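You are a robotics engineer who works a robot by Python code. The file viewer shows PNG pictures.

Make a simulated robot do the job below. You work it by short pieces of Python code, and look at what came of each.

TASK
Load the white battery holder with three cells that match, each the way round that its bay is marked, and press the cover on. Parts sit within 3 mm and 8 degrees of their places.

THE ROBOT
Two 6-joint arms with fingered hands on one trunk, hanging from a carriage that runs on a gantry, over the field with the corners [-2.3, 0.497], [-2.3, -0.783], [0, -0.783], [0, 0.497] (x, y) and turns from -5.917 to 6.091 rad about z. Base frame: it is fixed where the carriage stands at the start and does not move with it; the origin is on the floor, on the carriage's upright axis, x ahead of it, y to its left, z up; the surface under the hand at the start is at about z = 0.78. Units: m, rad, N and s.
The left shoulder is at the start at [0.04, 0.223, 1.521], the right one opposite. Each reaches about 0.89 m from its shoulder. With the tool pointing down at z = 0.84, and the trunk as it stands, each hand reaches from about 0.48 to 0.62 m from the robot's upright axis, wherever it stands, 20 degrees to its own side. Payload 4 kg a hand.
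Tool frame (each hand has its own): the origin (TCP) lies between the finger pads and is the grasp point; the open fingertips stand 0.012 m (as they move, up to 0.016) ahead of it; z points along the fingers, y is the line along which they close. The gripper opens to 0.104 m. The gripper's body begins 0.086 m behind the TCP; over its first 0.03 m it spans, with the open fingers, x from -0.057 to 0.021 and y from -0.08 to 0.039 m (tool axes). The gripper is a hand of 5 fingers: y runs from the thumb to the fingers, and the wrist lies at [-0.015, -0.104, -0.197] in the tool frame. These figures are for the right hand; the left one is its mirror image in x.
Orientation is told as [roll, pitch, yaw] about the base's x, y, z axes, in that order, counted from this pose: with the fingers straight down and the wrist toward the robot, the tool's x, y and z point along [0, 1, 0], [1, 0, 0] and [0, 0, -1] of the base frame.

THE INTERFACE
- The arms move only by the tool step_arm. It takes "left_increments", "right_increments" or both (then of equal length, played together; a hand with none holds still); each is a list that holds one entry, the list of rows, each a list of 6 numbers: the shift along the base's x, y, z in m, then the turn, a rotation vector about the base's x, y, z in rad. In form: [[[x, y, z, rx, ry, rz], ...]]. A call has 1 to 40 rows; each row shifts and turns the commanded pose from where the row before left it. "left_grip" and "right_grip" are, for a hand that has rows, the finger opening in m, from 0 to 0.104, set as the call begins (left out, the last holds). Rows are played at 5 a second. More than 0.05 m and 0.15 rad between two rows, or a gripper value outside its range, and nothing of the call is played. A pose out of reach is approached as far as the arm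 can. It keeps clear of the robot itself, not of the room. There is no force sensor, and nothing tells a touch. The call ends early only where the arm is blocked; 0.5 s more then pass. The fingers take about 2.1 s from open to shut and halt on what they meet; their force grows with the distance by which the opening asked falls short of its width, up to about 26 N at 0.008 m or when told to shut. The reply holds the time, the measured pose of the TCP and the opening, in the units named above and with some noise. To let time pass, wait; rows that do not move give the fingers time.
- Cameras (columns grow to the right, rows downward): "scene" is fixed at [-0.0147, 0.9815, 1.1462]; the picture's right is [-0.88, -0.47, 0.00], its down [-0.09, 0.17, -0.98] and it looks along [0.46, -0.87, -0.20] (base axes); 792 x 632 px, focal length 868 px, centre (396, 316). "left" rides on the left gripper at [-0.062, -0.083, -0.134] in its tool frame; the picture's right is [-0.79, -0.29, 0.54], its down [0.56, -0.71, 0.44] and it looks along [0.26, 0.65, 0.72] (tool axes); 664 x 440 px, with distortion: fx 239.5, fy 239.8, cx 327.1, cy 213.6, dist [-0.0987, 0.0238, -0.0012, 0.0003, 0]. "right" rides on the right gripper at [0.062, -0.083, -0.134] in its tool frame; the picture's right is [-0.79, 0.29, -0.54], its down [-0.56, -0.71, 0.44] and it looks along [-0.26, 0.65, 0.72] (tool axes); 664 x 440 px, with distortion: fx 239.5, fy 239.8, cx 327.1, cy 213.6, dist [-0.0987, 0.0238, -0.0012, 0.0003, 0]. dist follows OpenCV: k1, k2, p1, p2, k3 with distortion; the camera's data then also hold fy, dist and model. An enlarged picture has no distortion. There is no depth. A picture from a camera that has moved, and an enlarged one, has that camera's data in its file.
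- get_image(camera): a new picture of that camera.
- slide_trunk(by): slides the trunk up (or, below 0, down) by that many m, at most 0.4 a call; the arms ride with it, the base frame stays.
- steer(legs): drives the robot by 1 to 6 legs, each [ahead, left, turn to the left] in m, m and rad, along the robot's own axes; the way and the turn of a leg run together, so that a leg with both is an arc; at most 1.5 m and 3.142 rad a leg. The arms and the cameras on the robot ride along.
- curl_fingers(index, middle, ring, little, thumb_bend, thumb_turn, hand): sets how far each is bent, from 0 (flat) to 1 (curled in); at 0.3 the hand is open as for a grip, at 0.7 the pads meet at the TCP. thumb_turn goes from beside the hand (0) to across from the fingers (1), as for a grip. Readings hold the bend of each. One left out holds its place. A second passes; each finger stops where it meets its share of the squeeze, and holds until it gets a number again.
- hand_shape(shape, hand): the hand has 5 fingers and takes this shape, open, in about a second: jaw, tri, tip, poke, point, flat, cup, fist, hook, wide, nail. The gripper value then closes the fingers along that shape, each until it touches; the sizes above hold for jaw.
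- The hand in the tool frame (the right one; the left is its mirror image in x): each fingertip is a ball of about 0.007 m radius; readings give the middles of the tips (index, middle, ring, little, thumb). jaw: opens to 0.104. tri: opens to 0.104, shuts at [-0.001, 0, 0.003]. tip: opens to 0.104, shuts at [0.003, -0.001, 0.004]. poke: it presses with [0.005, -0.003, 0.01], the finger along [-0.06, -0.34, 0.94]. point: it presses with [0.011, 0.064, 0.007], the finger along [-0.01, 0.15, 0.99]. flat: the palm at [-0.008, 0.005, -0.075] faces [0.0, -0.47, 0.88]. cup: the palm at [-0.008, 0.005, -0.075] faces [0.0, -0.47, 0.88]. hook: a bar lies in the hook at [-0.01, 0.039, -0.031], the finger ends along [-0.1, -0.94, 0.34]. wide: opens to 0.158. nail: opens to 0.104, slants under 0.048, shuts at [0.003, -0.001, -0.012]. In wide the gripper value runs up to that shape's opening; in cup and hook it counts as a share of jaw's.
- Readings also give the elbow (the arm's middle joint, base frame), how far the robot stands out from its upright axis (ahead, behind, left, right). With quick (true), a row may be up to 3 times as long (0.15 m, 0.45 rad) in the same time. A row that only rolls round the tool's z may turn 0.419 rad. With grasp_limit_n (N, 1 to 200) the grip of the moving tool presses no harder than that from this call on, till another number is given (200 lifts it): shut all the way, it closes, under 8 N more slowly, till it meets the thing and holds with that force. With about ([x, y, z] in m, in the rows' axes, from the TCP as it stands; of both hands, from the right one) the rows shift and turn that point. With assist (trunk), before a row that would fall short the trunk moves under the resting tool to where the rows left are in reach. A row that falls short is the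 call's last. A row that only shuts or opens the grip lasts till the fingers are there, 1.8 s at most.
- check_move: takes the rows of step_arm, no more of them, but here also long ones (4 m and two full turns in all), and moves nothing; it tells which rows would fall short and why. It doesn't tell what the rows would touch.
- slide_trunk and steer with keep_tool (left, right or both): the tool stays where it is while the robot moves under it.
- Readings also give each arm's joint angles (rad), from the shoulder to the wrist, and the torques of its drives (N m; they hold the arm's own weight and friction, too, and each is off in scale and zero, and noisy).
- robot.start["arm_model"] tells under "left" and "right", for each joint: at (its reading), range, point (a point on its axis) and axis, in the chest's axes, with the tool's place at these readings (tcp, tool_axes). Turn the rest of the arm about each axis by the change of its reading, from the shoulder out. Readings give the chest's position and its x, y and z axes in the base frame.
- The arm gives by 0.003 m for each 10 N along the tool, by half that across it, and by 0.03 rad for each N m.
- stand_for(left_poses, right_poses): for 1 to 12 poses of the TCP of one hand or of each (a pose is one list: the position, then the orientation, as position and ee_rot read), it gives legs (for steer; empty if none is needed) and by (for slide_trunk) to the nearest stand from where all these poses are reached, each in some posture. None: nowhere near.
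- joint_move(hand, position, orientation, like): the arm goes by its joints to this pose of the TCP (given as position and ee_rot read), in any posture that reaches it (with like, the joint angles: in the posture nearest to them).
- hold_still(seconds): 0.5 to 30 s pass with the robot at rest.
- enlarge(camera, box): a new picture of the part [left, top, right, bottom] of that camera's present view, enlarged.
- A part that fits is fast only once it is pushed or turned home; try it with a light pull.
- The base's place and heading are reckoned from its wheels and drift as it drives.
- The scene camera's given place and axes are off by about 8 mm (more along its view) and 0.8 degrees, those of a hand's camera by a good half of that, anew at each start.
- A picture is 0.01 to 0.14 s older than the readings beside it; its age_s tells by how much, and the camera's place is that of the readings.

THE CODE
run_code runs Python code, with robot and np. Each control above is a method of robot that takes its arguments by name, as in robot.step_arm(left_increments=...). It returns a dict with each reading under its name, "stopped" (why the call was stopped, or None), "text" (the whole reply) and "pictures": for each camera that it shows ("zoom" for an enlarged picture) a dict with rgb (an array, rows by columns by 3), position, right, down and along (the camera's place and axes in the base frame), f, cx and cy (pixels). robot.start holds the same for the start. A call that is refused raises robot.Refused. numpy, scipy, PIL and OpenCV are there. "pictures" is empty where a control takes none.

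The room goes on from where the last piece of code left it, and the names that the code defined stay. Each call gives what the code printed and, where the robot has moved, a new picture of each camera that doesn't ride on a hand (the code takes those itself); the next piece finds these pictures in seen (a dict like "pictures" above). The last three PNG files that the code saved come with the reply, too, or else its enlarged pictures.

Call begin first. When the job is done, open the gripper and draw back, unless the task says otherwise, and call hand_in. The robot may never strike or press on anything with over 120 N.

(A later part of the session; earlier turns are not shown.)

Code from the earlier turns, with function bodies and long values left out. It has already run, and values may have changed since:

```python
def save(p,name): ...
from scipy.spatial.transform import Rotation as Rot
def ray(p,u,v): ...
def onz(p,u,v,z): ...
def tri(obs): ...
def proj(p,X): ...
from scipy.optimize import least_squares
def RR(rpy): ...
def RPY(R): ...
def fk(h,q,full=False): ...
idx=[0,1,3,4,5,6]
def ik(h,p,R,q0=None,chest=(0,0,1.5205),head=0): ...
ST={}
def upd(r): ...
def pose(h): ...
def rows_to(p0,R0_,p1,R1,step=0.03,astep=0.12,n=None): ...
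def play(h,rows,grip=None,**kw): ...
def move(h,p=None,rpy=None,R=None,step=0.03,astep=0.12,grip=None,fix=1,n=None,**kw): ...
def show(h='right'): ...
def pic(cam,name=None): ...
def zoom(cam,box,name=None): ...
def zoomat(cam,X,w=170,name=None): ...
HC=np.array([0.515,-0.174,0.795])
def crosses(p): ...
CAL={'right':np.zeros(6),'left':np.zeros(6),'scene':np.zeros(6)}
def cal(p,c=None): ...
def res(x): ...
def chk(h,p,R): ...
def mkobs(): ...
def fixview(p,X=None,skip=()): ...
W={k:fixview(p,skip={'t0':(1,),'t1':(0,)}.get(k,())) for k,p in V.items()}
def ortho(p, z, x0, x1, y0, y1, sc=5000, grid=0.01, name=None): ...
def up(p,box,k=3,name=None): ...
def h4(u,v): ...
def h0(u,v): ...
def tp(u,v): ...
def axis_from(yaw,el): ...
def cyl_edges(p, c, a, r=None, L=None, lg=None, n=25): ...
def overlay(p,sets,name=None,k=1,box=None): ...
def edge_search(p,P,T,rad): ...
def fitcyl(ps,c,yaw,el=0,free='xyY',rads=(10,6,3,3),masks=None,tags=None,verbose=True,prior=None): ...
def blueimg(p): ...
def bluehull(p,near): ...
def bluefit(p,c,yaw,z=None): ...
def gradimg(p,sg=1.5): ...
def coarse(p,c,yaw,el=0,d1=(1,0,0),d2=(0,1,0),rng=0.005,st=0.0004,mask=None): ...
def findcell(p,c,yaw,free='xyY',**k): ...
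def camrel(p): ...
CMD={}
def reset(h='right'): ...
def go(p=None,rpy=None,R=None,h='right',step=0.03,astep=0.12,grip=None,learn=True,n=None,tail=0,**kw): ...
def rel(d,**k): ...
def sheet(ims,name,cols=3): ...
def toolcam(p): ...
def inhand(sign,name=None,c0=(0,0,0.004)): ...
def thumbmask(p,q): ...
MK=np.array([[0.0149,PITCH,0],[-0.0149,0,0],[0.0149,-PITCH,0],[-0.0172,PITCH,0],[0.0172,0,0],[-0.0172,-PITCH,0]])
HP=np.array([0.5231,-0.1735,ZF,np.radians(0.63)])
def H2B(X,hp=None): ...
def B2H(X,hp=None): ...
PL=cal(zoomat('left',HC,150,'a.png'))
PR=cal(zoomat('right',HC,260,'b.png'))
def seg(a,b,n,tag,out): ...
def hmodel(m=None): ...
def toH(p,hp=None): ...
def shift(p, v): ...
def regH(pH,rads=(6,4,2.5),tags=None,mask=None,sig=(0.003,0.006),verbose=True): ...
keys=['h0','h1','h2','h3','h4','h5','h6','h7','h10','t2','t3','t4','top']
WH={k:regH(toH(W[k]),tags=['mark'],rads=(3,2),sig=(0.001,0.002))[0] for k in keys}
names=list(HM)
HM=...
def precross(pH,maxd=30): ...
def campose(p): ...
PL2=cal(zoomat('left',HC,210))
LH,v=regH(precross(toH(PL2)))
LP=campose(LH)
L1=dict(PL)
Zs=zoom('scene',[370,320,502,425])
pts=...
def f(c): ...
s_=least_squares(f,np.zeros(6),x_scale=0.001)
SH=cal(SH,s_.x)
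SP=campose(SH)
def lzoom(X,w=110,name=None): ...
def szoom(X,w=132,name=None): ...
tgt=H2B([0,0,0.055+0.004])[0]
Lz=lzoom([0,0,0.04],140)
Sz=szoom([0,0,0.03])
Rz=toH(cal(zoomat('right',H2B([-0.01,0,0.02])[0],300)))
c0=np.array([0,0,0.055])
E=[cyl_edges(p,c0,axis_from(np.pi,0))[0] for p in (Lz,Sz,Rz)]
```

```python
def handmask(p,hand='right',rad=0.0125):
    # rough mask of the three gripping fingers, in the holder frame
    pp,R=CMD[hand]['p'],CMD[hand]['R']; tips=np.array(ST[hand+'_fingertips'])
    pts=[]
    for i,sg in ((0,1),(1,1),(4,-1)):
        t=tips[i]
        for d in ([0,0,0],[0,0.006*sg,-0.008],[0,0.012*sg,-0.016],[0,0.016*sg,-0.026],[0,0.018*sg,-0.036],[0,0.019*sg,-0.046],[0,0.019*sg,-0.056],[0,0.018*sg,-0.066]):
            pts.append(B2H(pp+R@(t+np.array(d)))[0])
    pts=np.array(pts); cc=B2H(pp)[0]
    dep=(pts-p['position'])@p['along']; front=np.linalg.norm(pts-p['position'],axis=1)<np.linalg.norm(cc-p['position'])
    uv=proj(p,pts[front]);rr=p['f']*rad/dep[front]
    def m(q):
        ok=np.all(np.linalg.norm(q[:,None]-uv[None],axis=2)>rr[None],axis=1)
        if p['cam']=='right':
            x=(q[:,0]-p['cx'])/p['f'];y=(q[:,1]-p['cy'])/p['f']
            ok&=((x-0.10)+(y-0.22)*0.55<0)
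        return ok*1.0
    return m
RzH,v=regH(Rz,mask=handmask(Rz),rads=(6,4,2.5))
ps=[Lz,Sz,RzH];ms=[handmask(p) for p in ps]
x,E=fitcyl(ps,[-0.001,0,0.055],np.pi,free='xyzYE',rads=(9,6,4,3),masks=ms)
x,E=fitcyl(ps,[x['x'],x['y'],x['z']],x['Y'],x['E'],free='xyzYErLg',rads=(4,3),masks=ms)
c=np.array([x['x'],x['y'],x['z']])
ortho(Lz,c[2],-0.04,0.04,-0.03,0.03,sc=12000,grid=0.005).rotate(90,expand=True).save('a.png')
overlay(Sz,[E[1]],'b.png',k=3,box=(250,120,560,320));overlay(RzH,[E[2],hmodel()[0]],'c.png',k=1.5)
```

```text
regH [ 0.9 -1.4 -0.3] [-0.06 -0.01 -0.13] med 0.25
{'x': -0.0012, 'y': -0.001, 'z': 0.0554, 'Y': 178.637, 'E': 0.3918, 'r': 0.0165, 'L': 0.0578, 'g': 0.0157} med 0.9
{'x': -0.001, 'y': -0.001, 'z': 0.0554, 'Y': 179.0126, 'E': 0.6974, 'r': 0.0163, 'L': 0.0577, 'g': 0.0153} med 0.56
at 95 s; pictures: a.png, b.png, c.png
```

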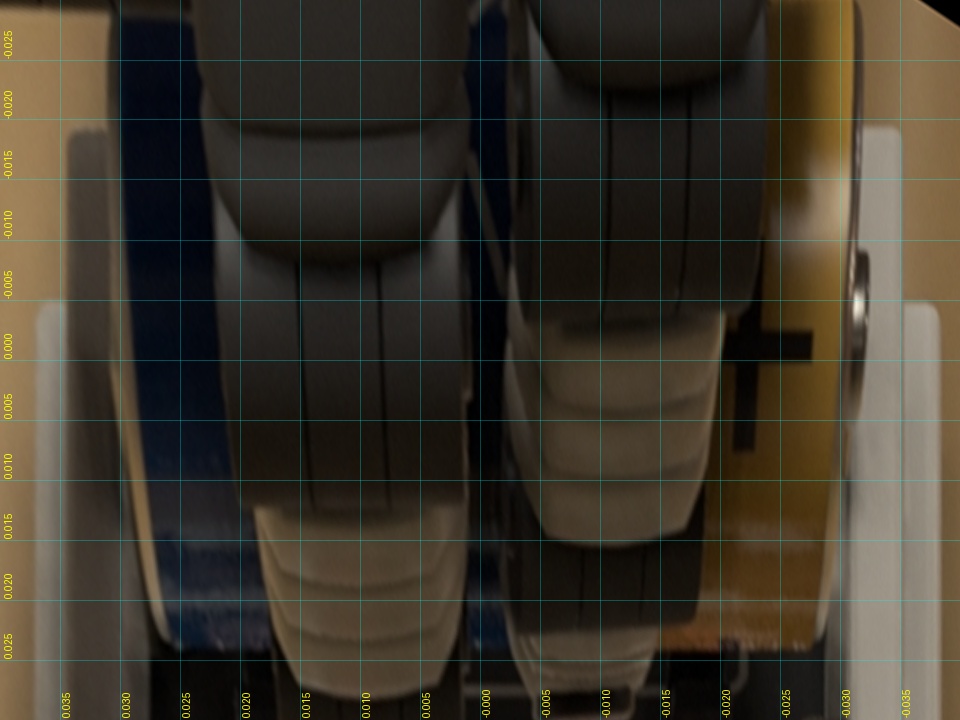

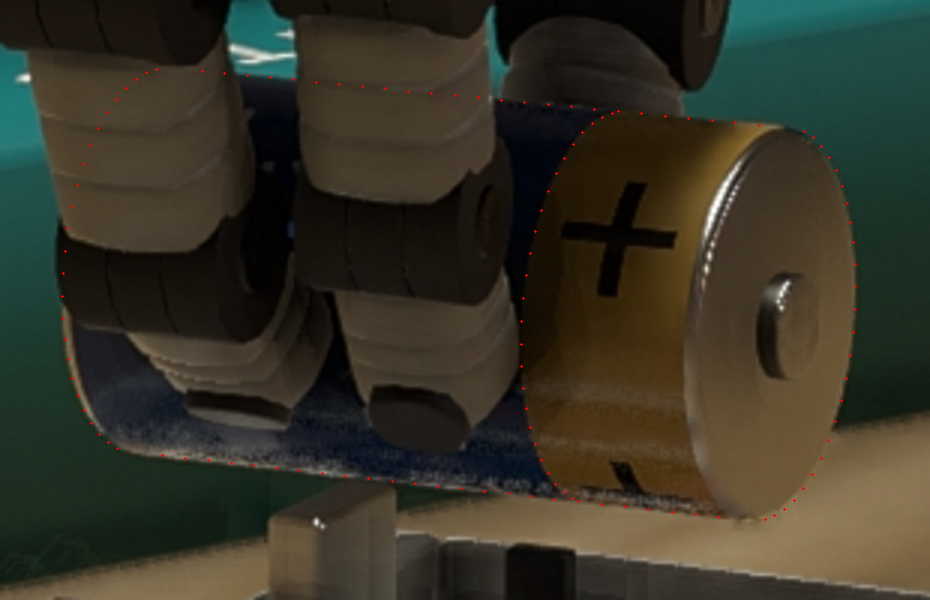

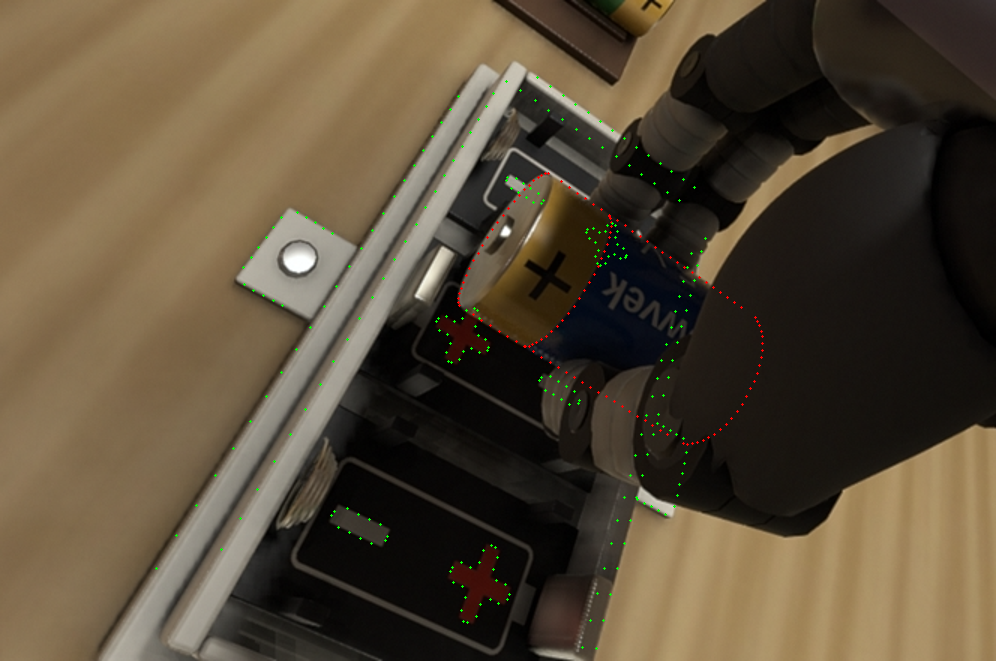

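```python
RC=0.0163;LB=0.0577;LG=0.0153
def measure(c0,yaw0,save_=True,useR=True,el=0):
    c0=np.array(c0,float)
    Lz=lzoom(c0*[0,1,1]-[0,0,0.008],140); Sz=szoom([0,0,0.03])
    ps=[Lz,Sz]
    if useR:
        Rz=toH(cal(zoomat('right',H2B(c0*[0,1,0]+[0,0,0.01])[0],300)))
        Rz,v=regH(Rz,mask=handmask(Rz),rads=(6,4,2.5)); ps.append(Rz)
    ms=[handmask(p) for p in ps]
    x,E=fitcyl(ps,c0,yaw0,el,free='xyzYE',rads=(8,5,3,3),masks=ms,prior=dict(Y=0.01,E=0.01))
    if save_:
        overlay(Lz,[E[0]],'a.png',k=1.5);overlay(Sz,[E[1]],'b.png')
        if useR: overlay(ps[2],[E[2],hmodel()[0]],'c.png',k=1.3)
    return x
def adjust(x,ct,yawt,rot=1.0,**k):
    # move so that the cell (measured x, holder frame) gets to ct, yawt, level
    c=np.array([x['x'],x['y'],x['z']]);a=axis_from(x['Y'],x['E']);at=axis_from(yawt,0)
    Rz=Rot.from_euler('z',HP[3]).as_matrix()
    rv=Rz@np.cross(a,at)*rot; Rd=Rot.from_rotvec(rv).as_matrix()
    cb=H2B(c)[0];ctb=H2B(ct)[0];C_=CMD['right']
    return go(ctb+Rd@(C_['p']-cb),R=Rd@C_['R'],step=0.004,learn=False,**k)
adjust(x,[0.0003,0,0.043],np.pi)
x=measure([0.0003,0,0.043],np.pi)
```

```text
go [ 0.5241 -0.1722  0.8434] err mm [-0.4  1.2  0.6] deg [-0.   0.1 -0.2] gap 0.0272
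regH [ 1.7 -1.3 -0.3] [ 0.1  -0.09 -0.13] med 0.26
{'x': 0.0004, 'y': 0.0004, 'z': 0.0426, 'Y': 181.3657, 'E': -0.0186, 'r': 0.0163, 'L': 0.0577, 'g': 0.0153} med 0.72
at 96 s; pictures: scene, a.png, b.png, c.png
```

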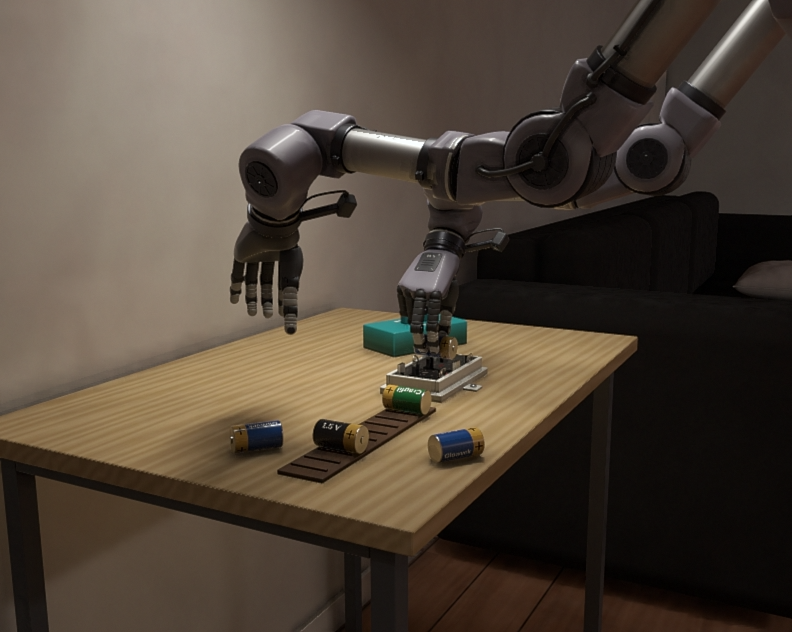

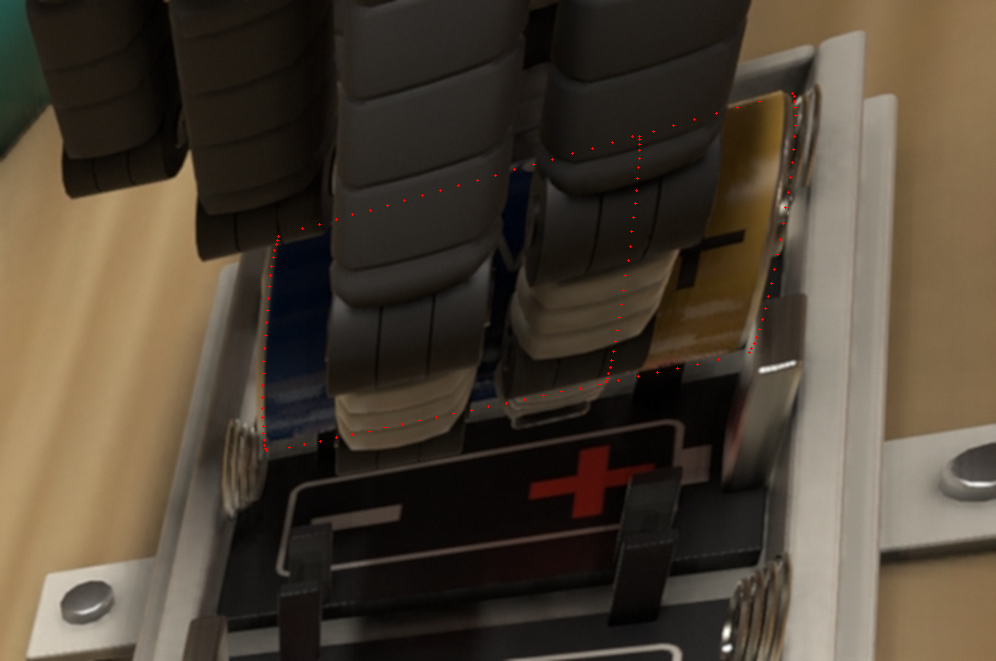

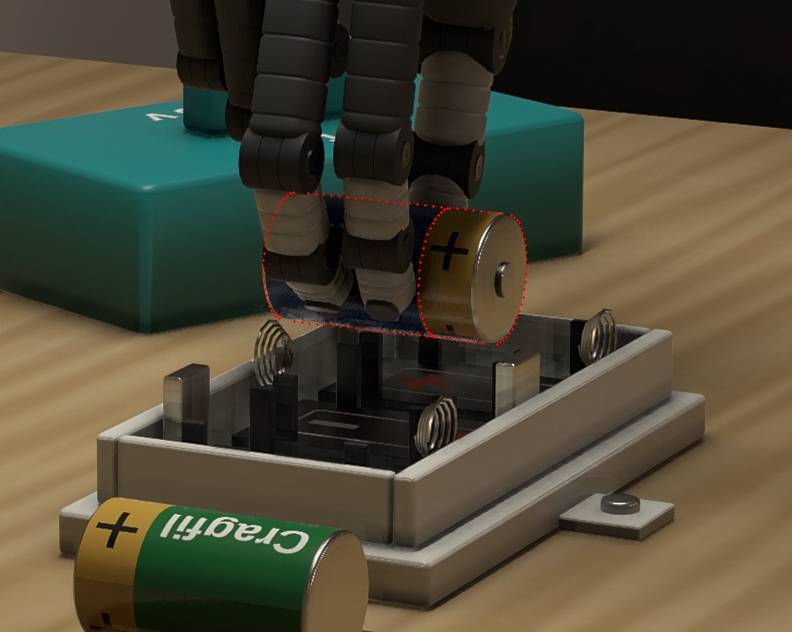

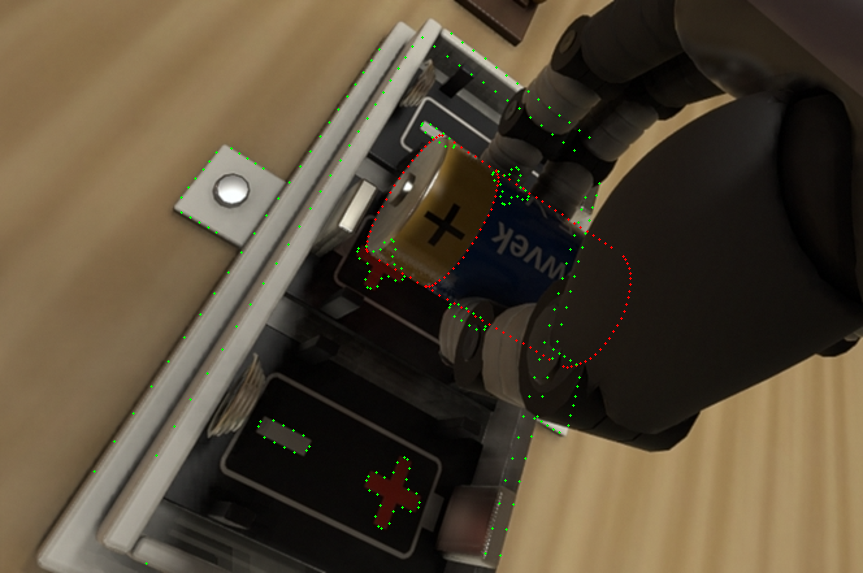

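```python
adjust(x,[0.0,0,0.031],np.pi,rot=0.6)
x=measure([0.0,0,0.031],np.pi)
print(ST['right_fingertips'],ST['right_joint torques'])
```

```text
go [ 0.5237 -0.1726  0.8318] err mm [ 1.2 -0.3 -0.6] deg [ 0.1 -0.4  0.2] gap 0.0272
regH [ 0.1 -0.8  0.2] [-0.03  0.02 -0.07] med 0.29
{'x': 0.0005, 'y': -0.0006, 'z': 0.0306, 'Y': 179.7147, 'E': -0.6117, 'r': 0.0163, 'L': 0.0577, 'g': 0.0153} med 0.63
[[0.0067, 0.0201, 0.0037], [-0.0099, 0.0201, 0.0041], [-0.0273, -0.0034, -0.0659], [-0.0433, -0.0069, -0.0697], [-0.0007, -0.0222, 0.0032]] [16.8, -0.99, 0.27, 7.4, -0.02, -0.13, 0.18]
at 97 s; pictures: scene, a.png, b.png, c.png
```

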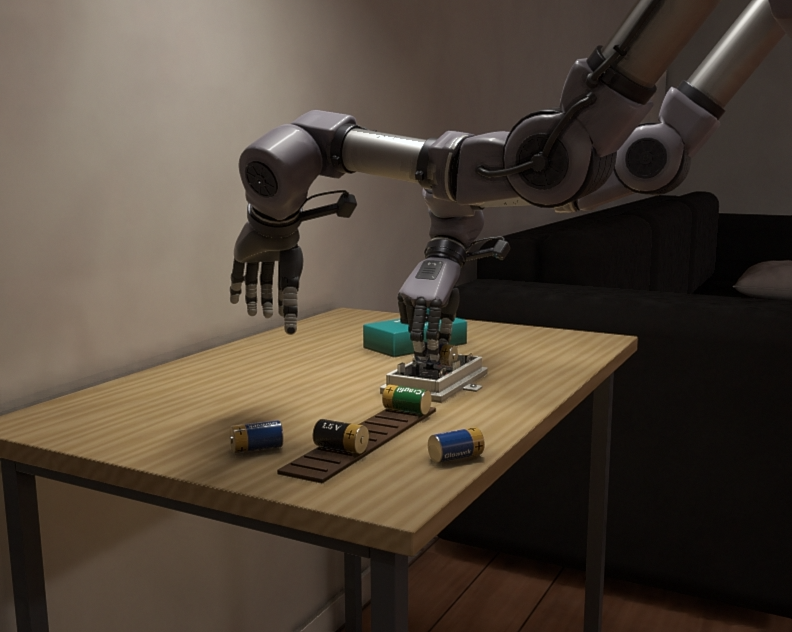

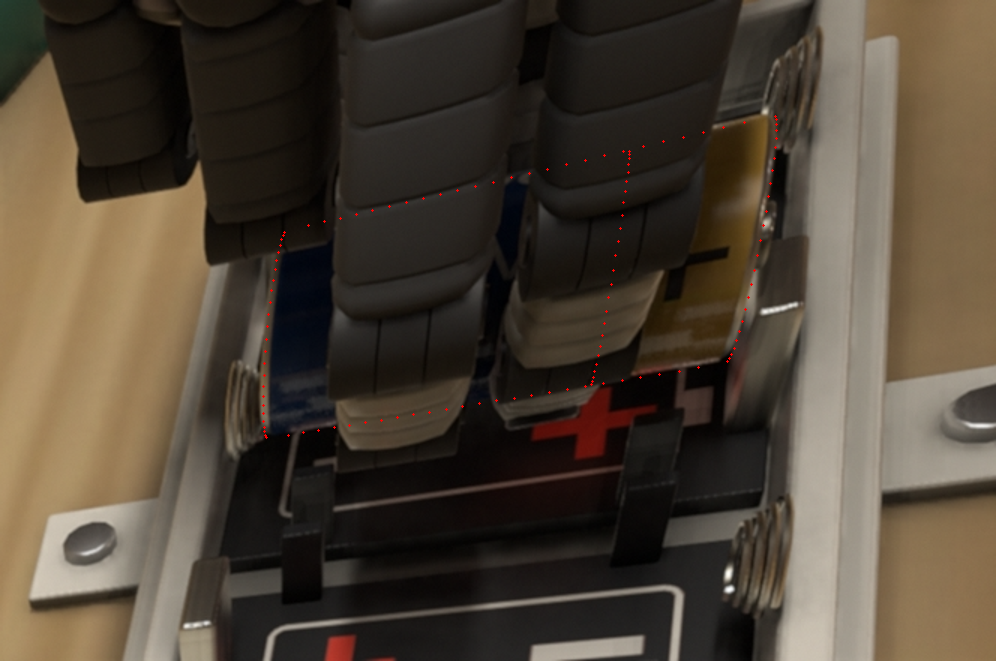

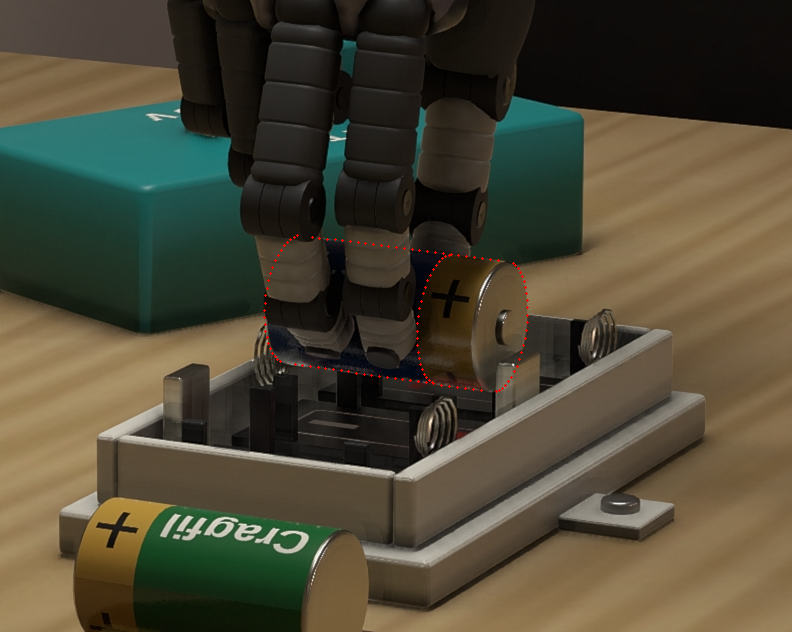

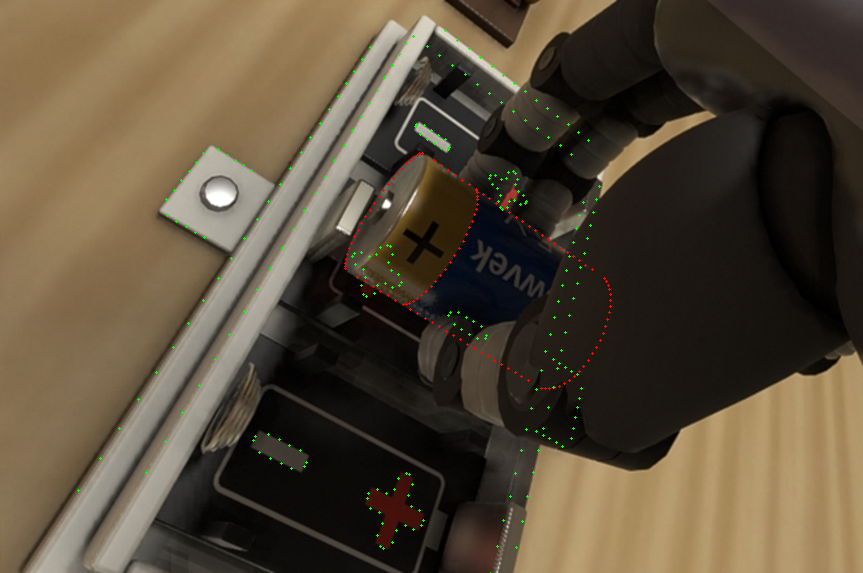

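```python
adjust(x,[0.0006,-0.0002,0.0235],np.pi,rot=0.3)
x=measure([0.0006,0,0.0235],np.pi)
print(ST['right_fingertips'],ST['right_joint torques'])
```

```text
go [ 0.5238 -0.1722  0.8247] err mm [ 1.5 -0.9  0.8] deg [-0.1 -0.1  0.2] gap 0.0278
regH [ 1.1 -1.8  0.1] [-0.1  -0.05 -0.21] med 0.3
{'x': 0.0011, 'y': 0.0005, 'z': 0.0258, 'Y': 180.2267, 'E': -0.6023, 'r': 0.0163, 'L': 0.0577, 'g': 0.0153} med 0.72
[[0.0067, 0.0201, 0.0037], [-0.0099, 0.0201, 0.0041], [-0.0273, -0.0034, -0.0659], [-0.0433, -0.0069, -0.0697], [-0.0007, -0.0222, 0.0032]] [15.64, -1.67, -0.01, 6.3, -0.16, 0.26, 0.12]
at 98 s; pictures: scene, a.png, b.png, c.png
```

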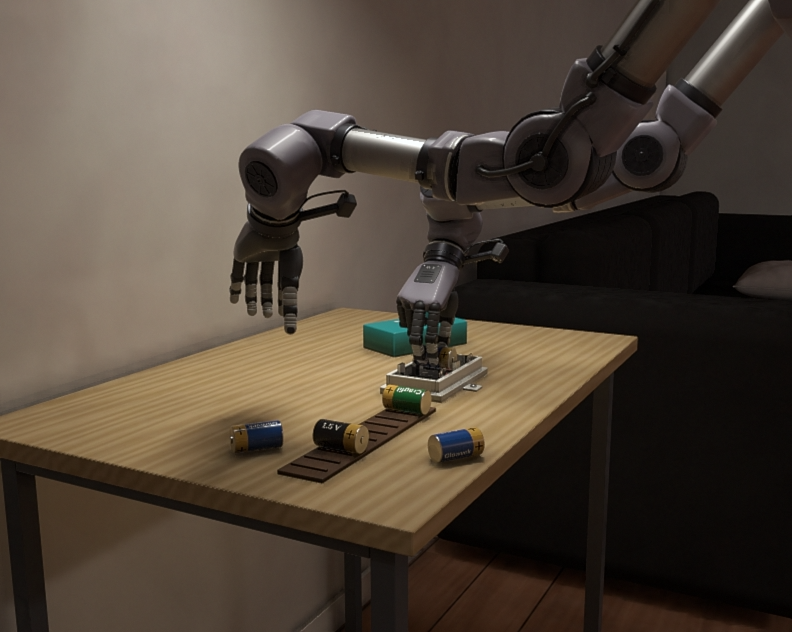

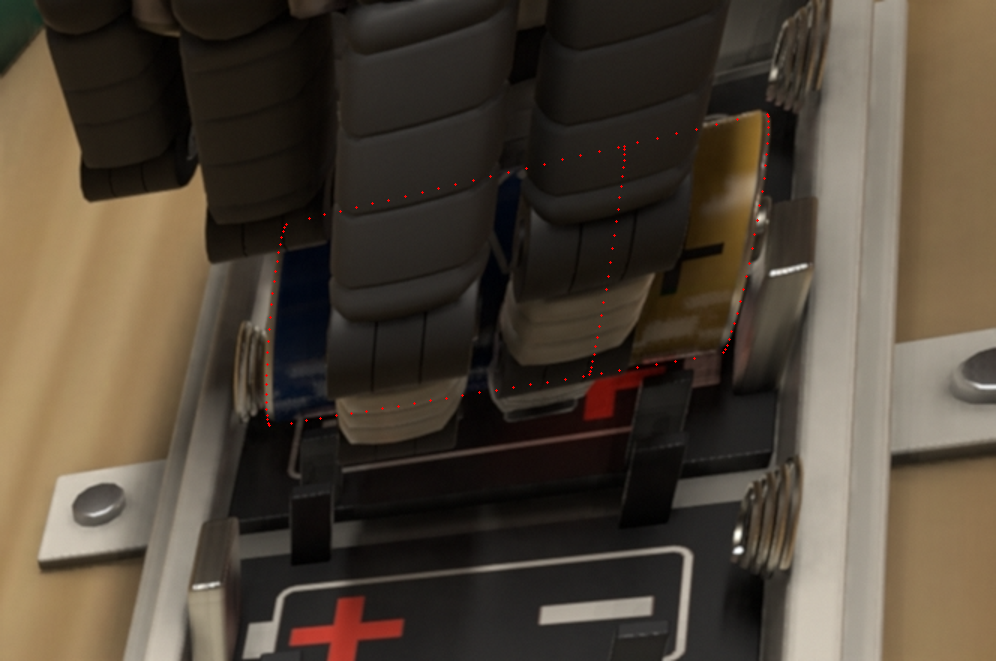

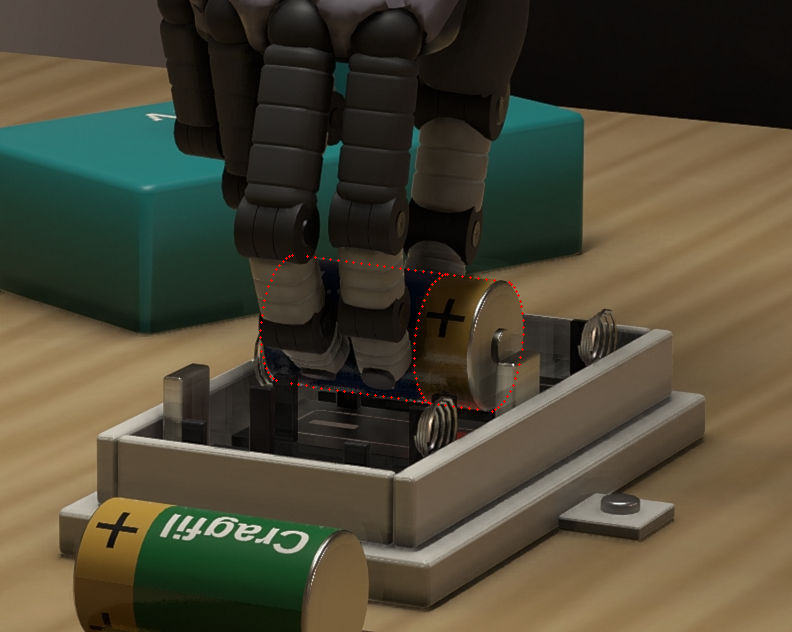

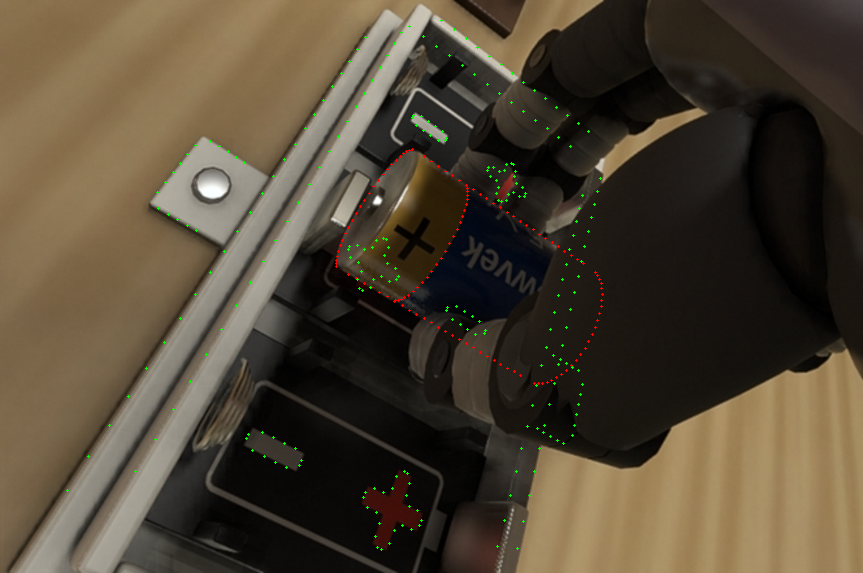

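```python
La=lzoom([-0.031,0,0.022],50,'a.png'); Lb=lzoom([0.031,0,0.02],50,'b.png'); Sa=szoom([-0.028,0,0.022],50,'c.png')
```

```text
at 98 s; pictures: a.png, b.png, c.png
```

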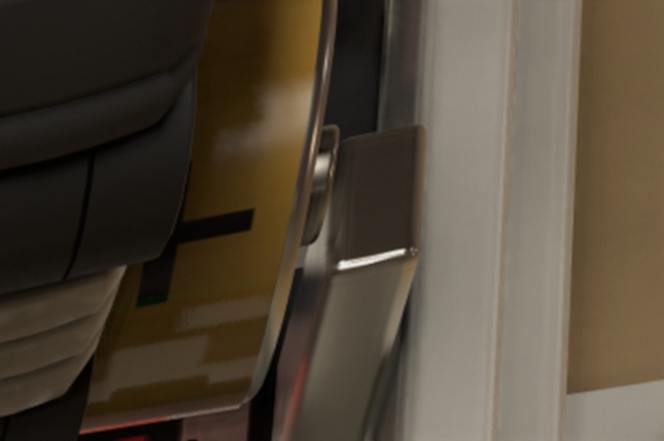

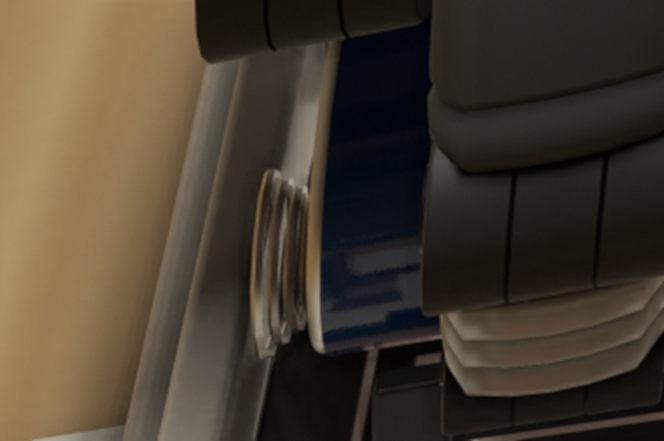

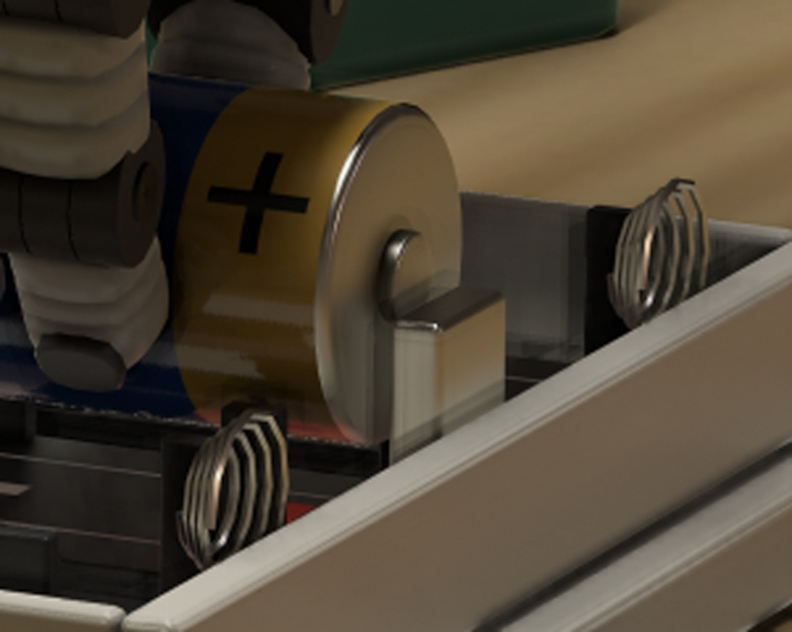

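```python
def jac(h,q):
    q=np.array(q,float);p0,R0_=fk(h,q);J=[]
    for i in idx:
        d=np.zeros(7);d[i]=1e-5;p,R=fk(h,q+d)
        J.append(np.r_[(p-p0)/1e-5,Rot.from_matrix(R@R0_.T).as_rotvec()/1e-5])
    return np.array(J).T
def force(tau0,h='right'):
    J=jac(h,ST[h+'_joint angles']);dt=(np.array(ST[h+'_joint torques'])-np.array(tau0))[idx]
    return -np.linalg.lstsq(J[:3].T,dt,rcond=None)[0]
T0=[16.8, -0.99, 0.27, 7.4, -0.02, -0.13, 0.18]
print(force(T0))
for i in range(3):
    rel([0,0,-0.002],learn=False,tail=1)
    print('F',force(T0),ST['right_fingertips'][:2],ST['right_fingertips'][4])
    zprev=x['z']
    c=[x['x'],x['y'],x['z']-0.001]
    x=measure(c,np.pi)
    if x['z']<0.018 or np.linalg.norm(force(T0))>15: break
```

```text
[-1.6959 -1.4791  4.7158]
go [ 0.5238 -0.1722  0.8227] err mm [ 0.6 -0.3  2.3] deg [-0.1 -0.1  0.2] gap 0.028
F [-1.786  -0.2545  6.0184] [[0.0067, 0.0201, 0.0037], [-0.0099, 0.0201, 0.0041]] [-0.0007, -0.0222, 0.0032]
regH [-0.7 -1.5  1.2] [ 0.03  0.37 -0.05] med 0.28
{'x': 0.0013, 'y': 0.0002, 'z': 0.0247, 'Y': 180.1873, 'E': -1.372, 'r': 0.0163, 'L': 0.0577, 'g': 0.0153} med 0.58
go [ 0.5238 -0.1722  0.8207] err mm [ 0.4 -0.9  4.1] deg [-0.1 -0.1  0.2] gap 0.0284
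F [-2.0111  0.0316  9.0814] [[0.0067, 0.0201, 0.0032], [-0.0099, 0.0201, 0.0041]] [-0.0007, -0.0222, 0.0032]
regH [ 1.1 -0.6  2. ] [-0.09  0.01 -0.06] med 0.26
{'x': 0.0012, 'y': -0.0, 'z': 0.024, 'Y': 179.535, 'E': -0.9541, 'r': 0.0163, 'L': 0.0577, 'g': 0.0153} med 0.76
go [ 0.5238 -0.1722  0.8187] err mm [0.1 0.  1.8] deg [-0.1 -0.1  0.2] gap 0.0279
F [-1.9249 -0.4057  6.1223] [[0.0067, 0.0201, 0.0032], [-0.0099, 0.0201, 0.0041]] [-0.0007, -0.0222, 0.0032]
regH [ 1.1 -0.8  1.2] [-0.18 -0.06 -0.2 ] med 0.28
{'x': 0.0012, 'y': 0.0002, 'z': 0.021, 'Y': 179.7735, 'E': -0.768, 'r': 0.0163, 'L': 0.0577, 'g': 0.0153} med 0.51
at 100 s; pictures: scene, a.png, b.png, c.png
```

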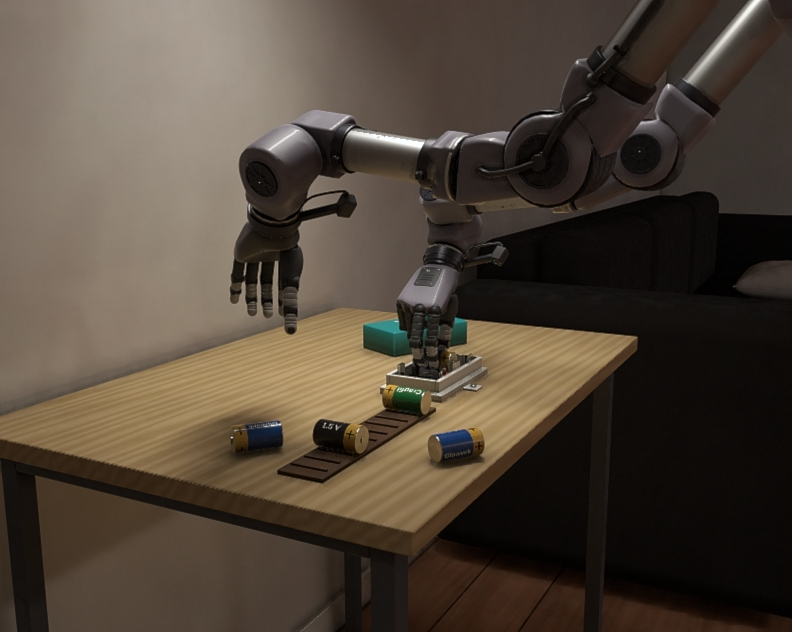

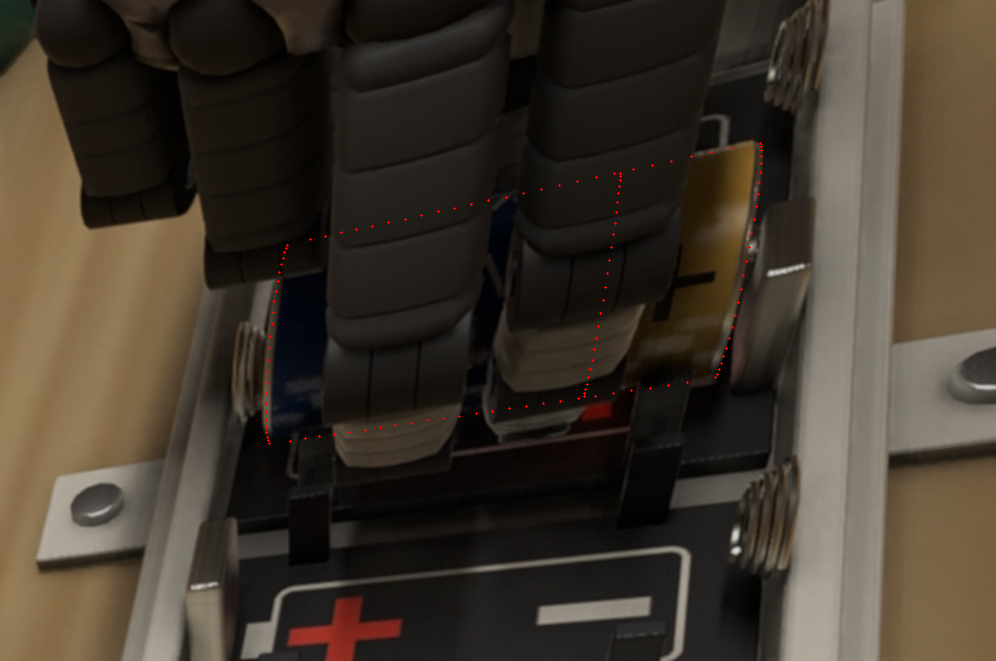

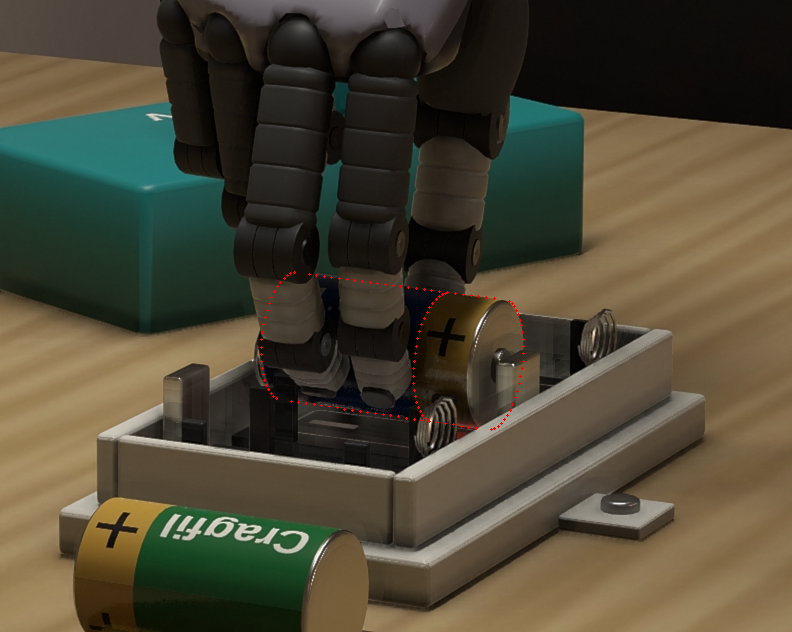

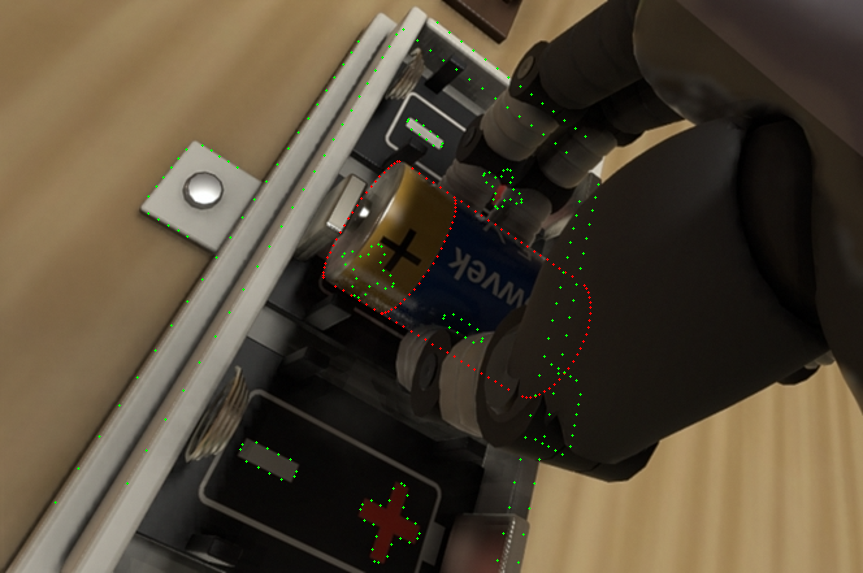

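```python
for i in range(5):
    rel([0,0,-0.002],learn=False,tail=1)
    F=force(T0);print('F',F,ST['right_fingertips'][:2],ST['right_fingertips'][4])
    c=[x['x'],x['y'],max(x['z']-0.0015,0.0163)]
    x=measure(c,np.pi)
    if (x['z']<0.0172 and F[2]>5) or np.linalg.norm(F)>15: break
```

```text
go [ 0.5238 -0.1722  0.8167] err mm [1.  0.2 2.8] deg [-0.1 -0.1  0.2] gap 0.0278
F [-3.075  -0.7026  6.5258] [[0.0072, 0.0195, 0.0047], [-0.0099, 0.0201, 0.0041]] [-0.0005, -0.0229, 0.0033]
regH [ 0.6 -1.8  1.7] [-0.04 -0.1  -0.16] med 0.28
{'x': 0.0012, 'y': -0.0, 'z': 0.0194, 'Y': 179.7405, 'E': -1.0074, 'r': 0.0163, 'L': 0.0577, 'g': 0.0153} med 0.54
go [ 0.5238 -0.1722  0.8147] err mm [0.8 0.1 1.7] deg [-0.1 -0.1  0.2] gap 0.0277
F [-2.7277 -0.1446  6.6766] [[0.0072, 0.0195, 0.0047], [-0.0099, 0.0201, 0.0041]] [-0.0005, -0.0229, 0.0033]
regH [-0.1 -1.1  1. ] [-0.11 -0.04 -0.15] med 0.32
{'x': 0.0014, 'y': 0.0004, 'z': 0.0171, 'Y': 180.0291, 'E': -1.8232, 'r': 0.0163, 'L': 0.0577, 'g': 0.0153} med 0.48
at 101 s; pictures: scene, a.png, b.png, c.png
```

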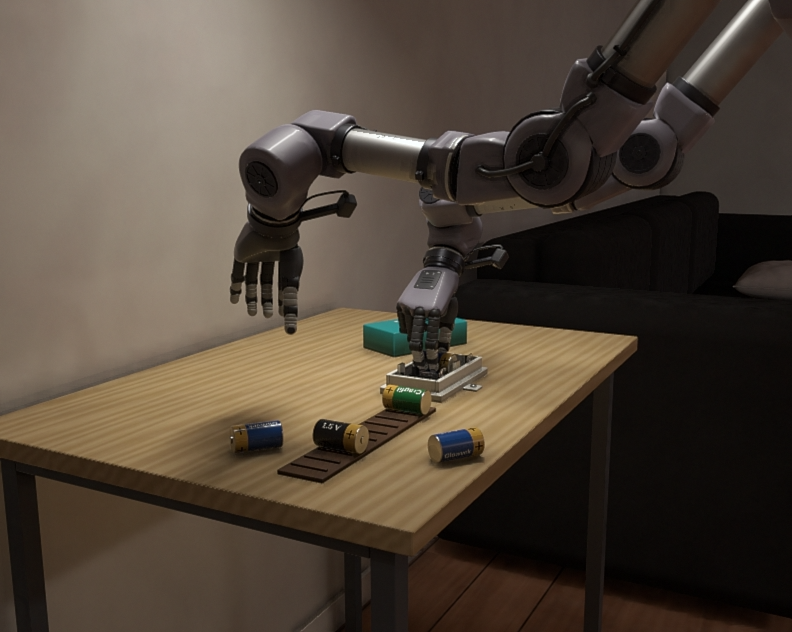

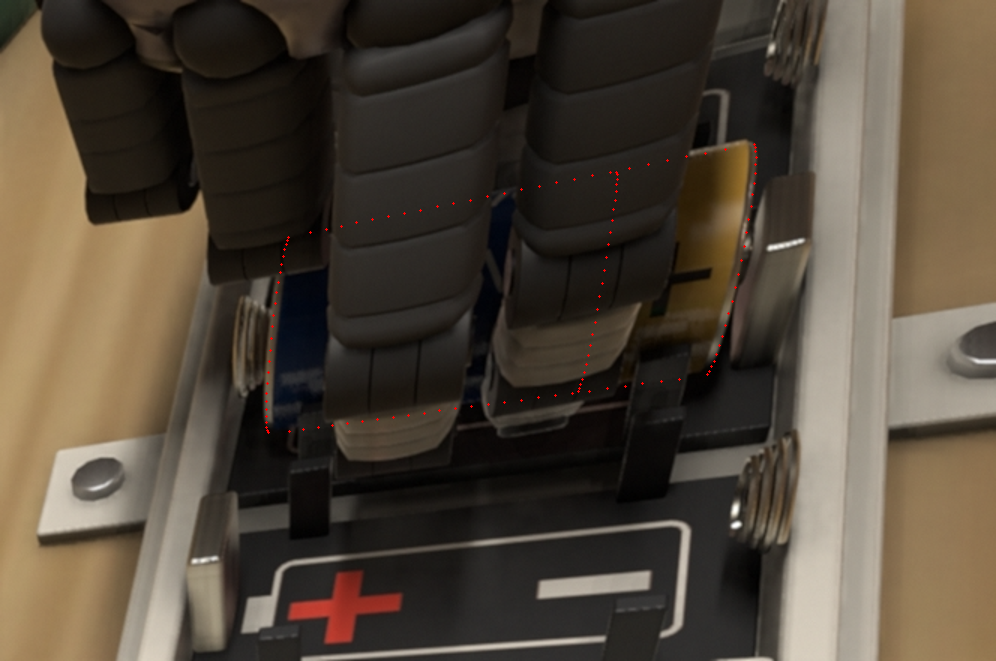

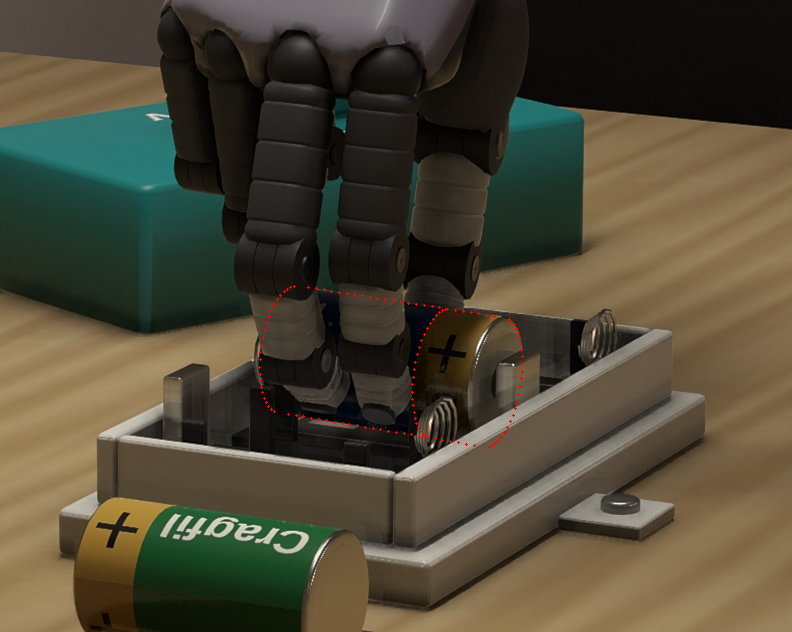

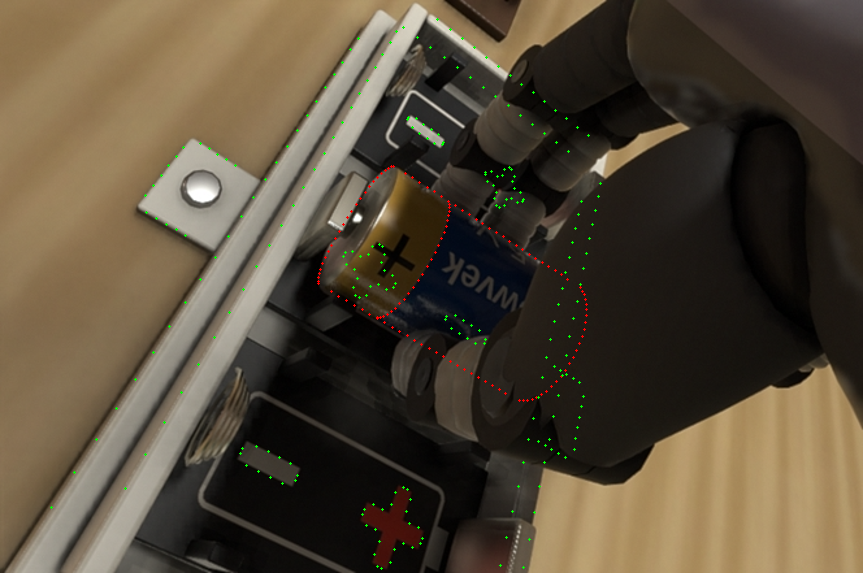

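```python
for i in range(3):
    rel([0,0,-0.0015],learn=False,tail=1)
    F=force(T0);print('F',F,ST['right_fingertips'][:2],ST['right_fingertips'][4])
    c=[x['x'],x['y'],max(x['z']-0.0005,0.016)]
    x=measure(c,np.pi)
    if np.linalg.norm(F)>12: break
```

```text
go [ 0.5238 -0.1722  0.8132] err mm [ 1.3 -1.2  3. ] deg [-0.  -0.1  0.2] gap 0.0277
F [-3.1392  0.1717  7.3451] [[0.0072, 0.0195, 0.0047], [-0.0099, 0.0201, 0.0041]] [-0.0005, -0.0229, 0.0033]
regH [ 0.1 -1.9  1.5] [-0.13 -0.09 -0.13] med 0.3
{'x': 0.0014, 'y': 0.0002, 'z': 0.016, 'Y': 179.9425, 'E': -0.7089, 'r': 0.0163, 'L': 0.0577, 'g': 0.0153} med 0.52
go [ 0.5238 -0.1722  0.8117] err mm [ 1.2 -1.2  4.2] deg [-0.  -0.1  0.2] gap 0.0277
F [-2.1802 -0.2961  8.5557] [[0.0072, 0.0195, 0.0047], [-0.0099, 0.0201, 0.0041]] [-0.0005, -0.0229, 0.0033]
regH [ 0.1 -1.9  1.5] [-0.15 -0.08 -0.14] med 0.35
{'x': 0.0013, 'y': 0.0003, 'z': 0.0159, 'Y': 180.1127, 'E': -0.4125, 'r': 0.0163, 'L': 0.0577, 'g': 0.0153} med 0.63
go [ 0.5238 -0.1722  0.8102] err mm [ 0.7 -0.1  4.9] deg [-0.  -0.1  0.2] gap 0.0278
F [-4.0508 -0.8014 12.2292] [[0.0072, 0.0195, 0.0047], [-0.0109, 0.0199, 0.003]] [-0.0005, -0.0229, 0.0033]
regH [-0.1 -1.9  0.7] [-0.13 -0.14 -0.16] med 0.36
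{'x': 0.0014, 'y': 0.0002, 'z': 0.0157, 'Y': 180.0884, 'E': -0.1692, 'r': 0.0163, 'L': 0.0577, 'g': 0.0153} med 0.5
at 102 s; pictures: scene, a.png, b.png, c.png
```

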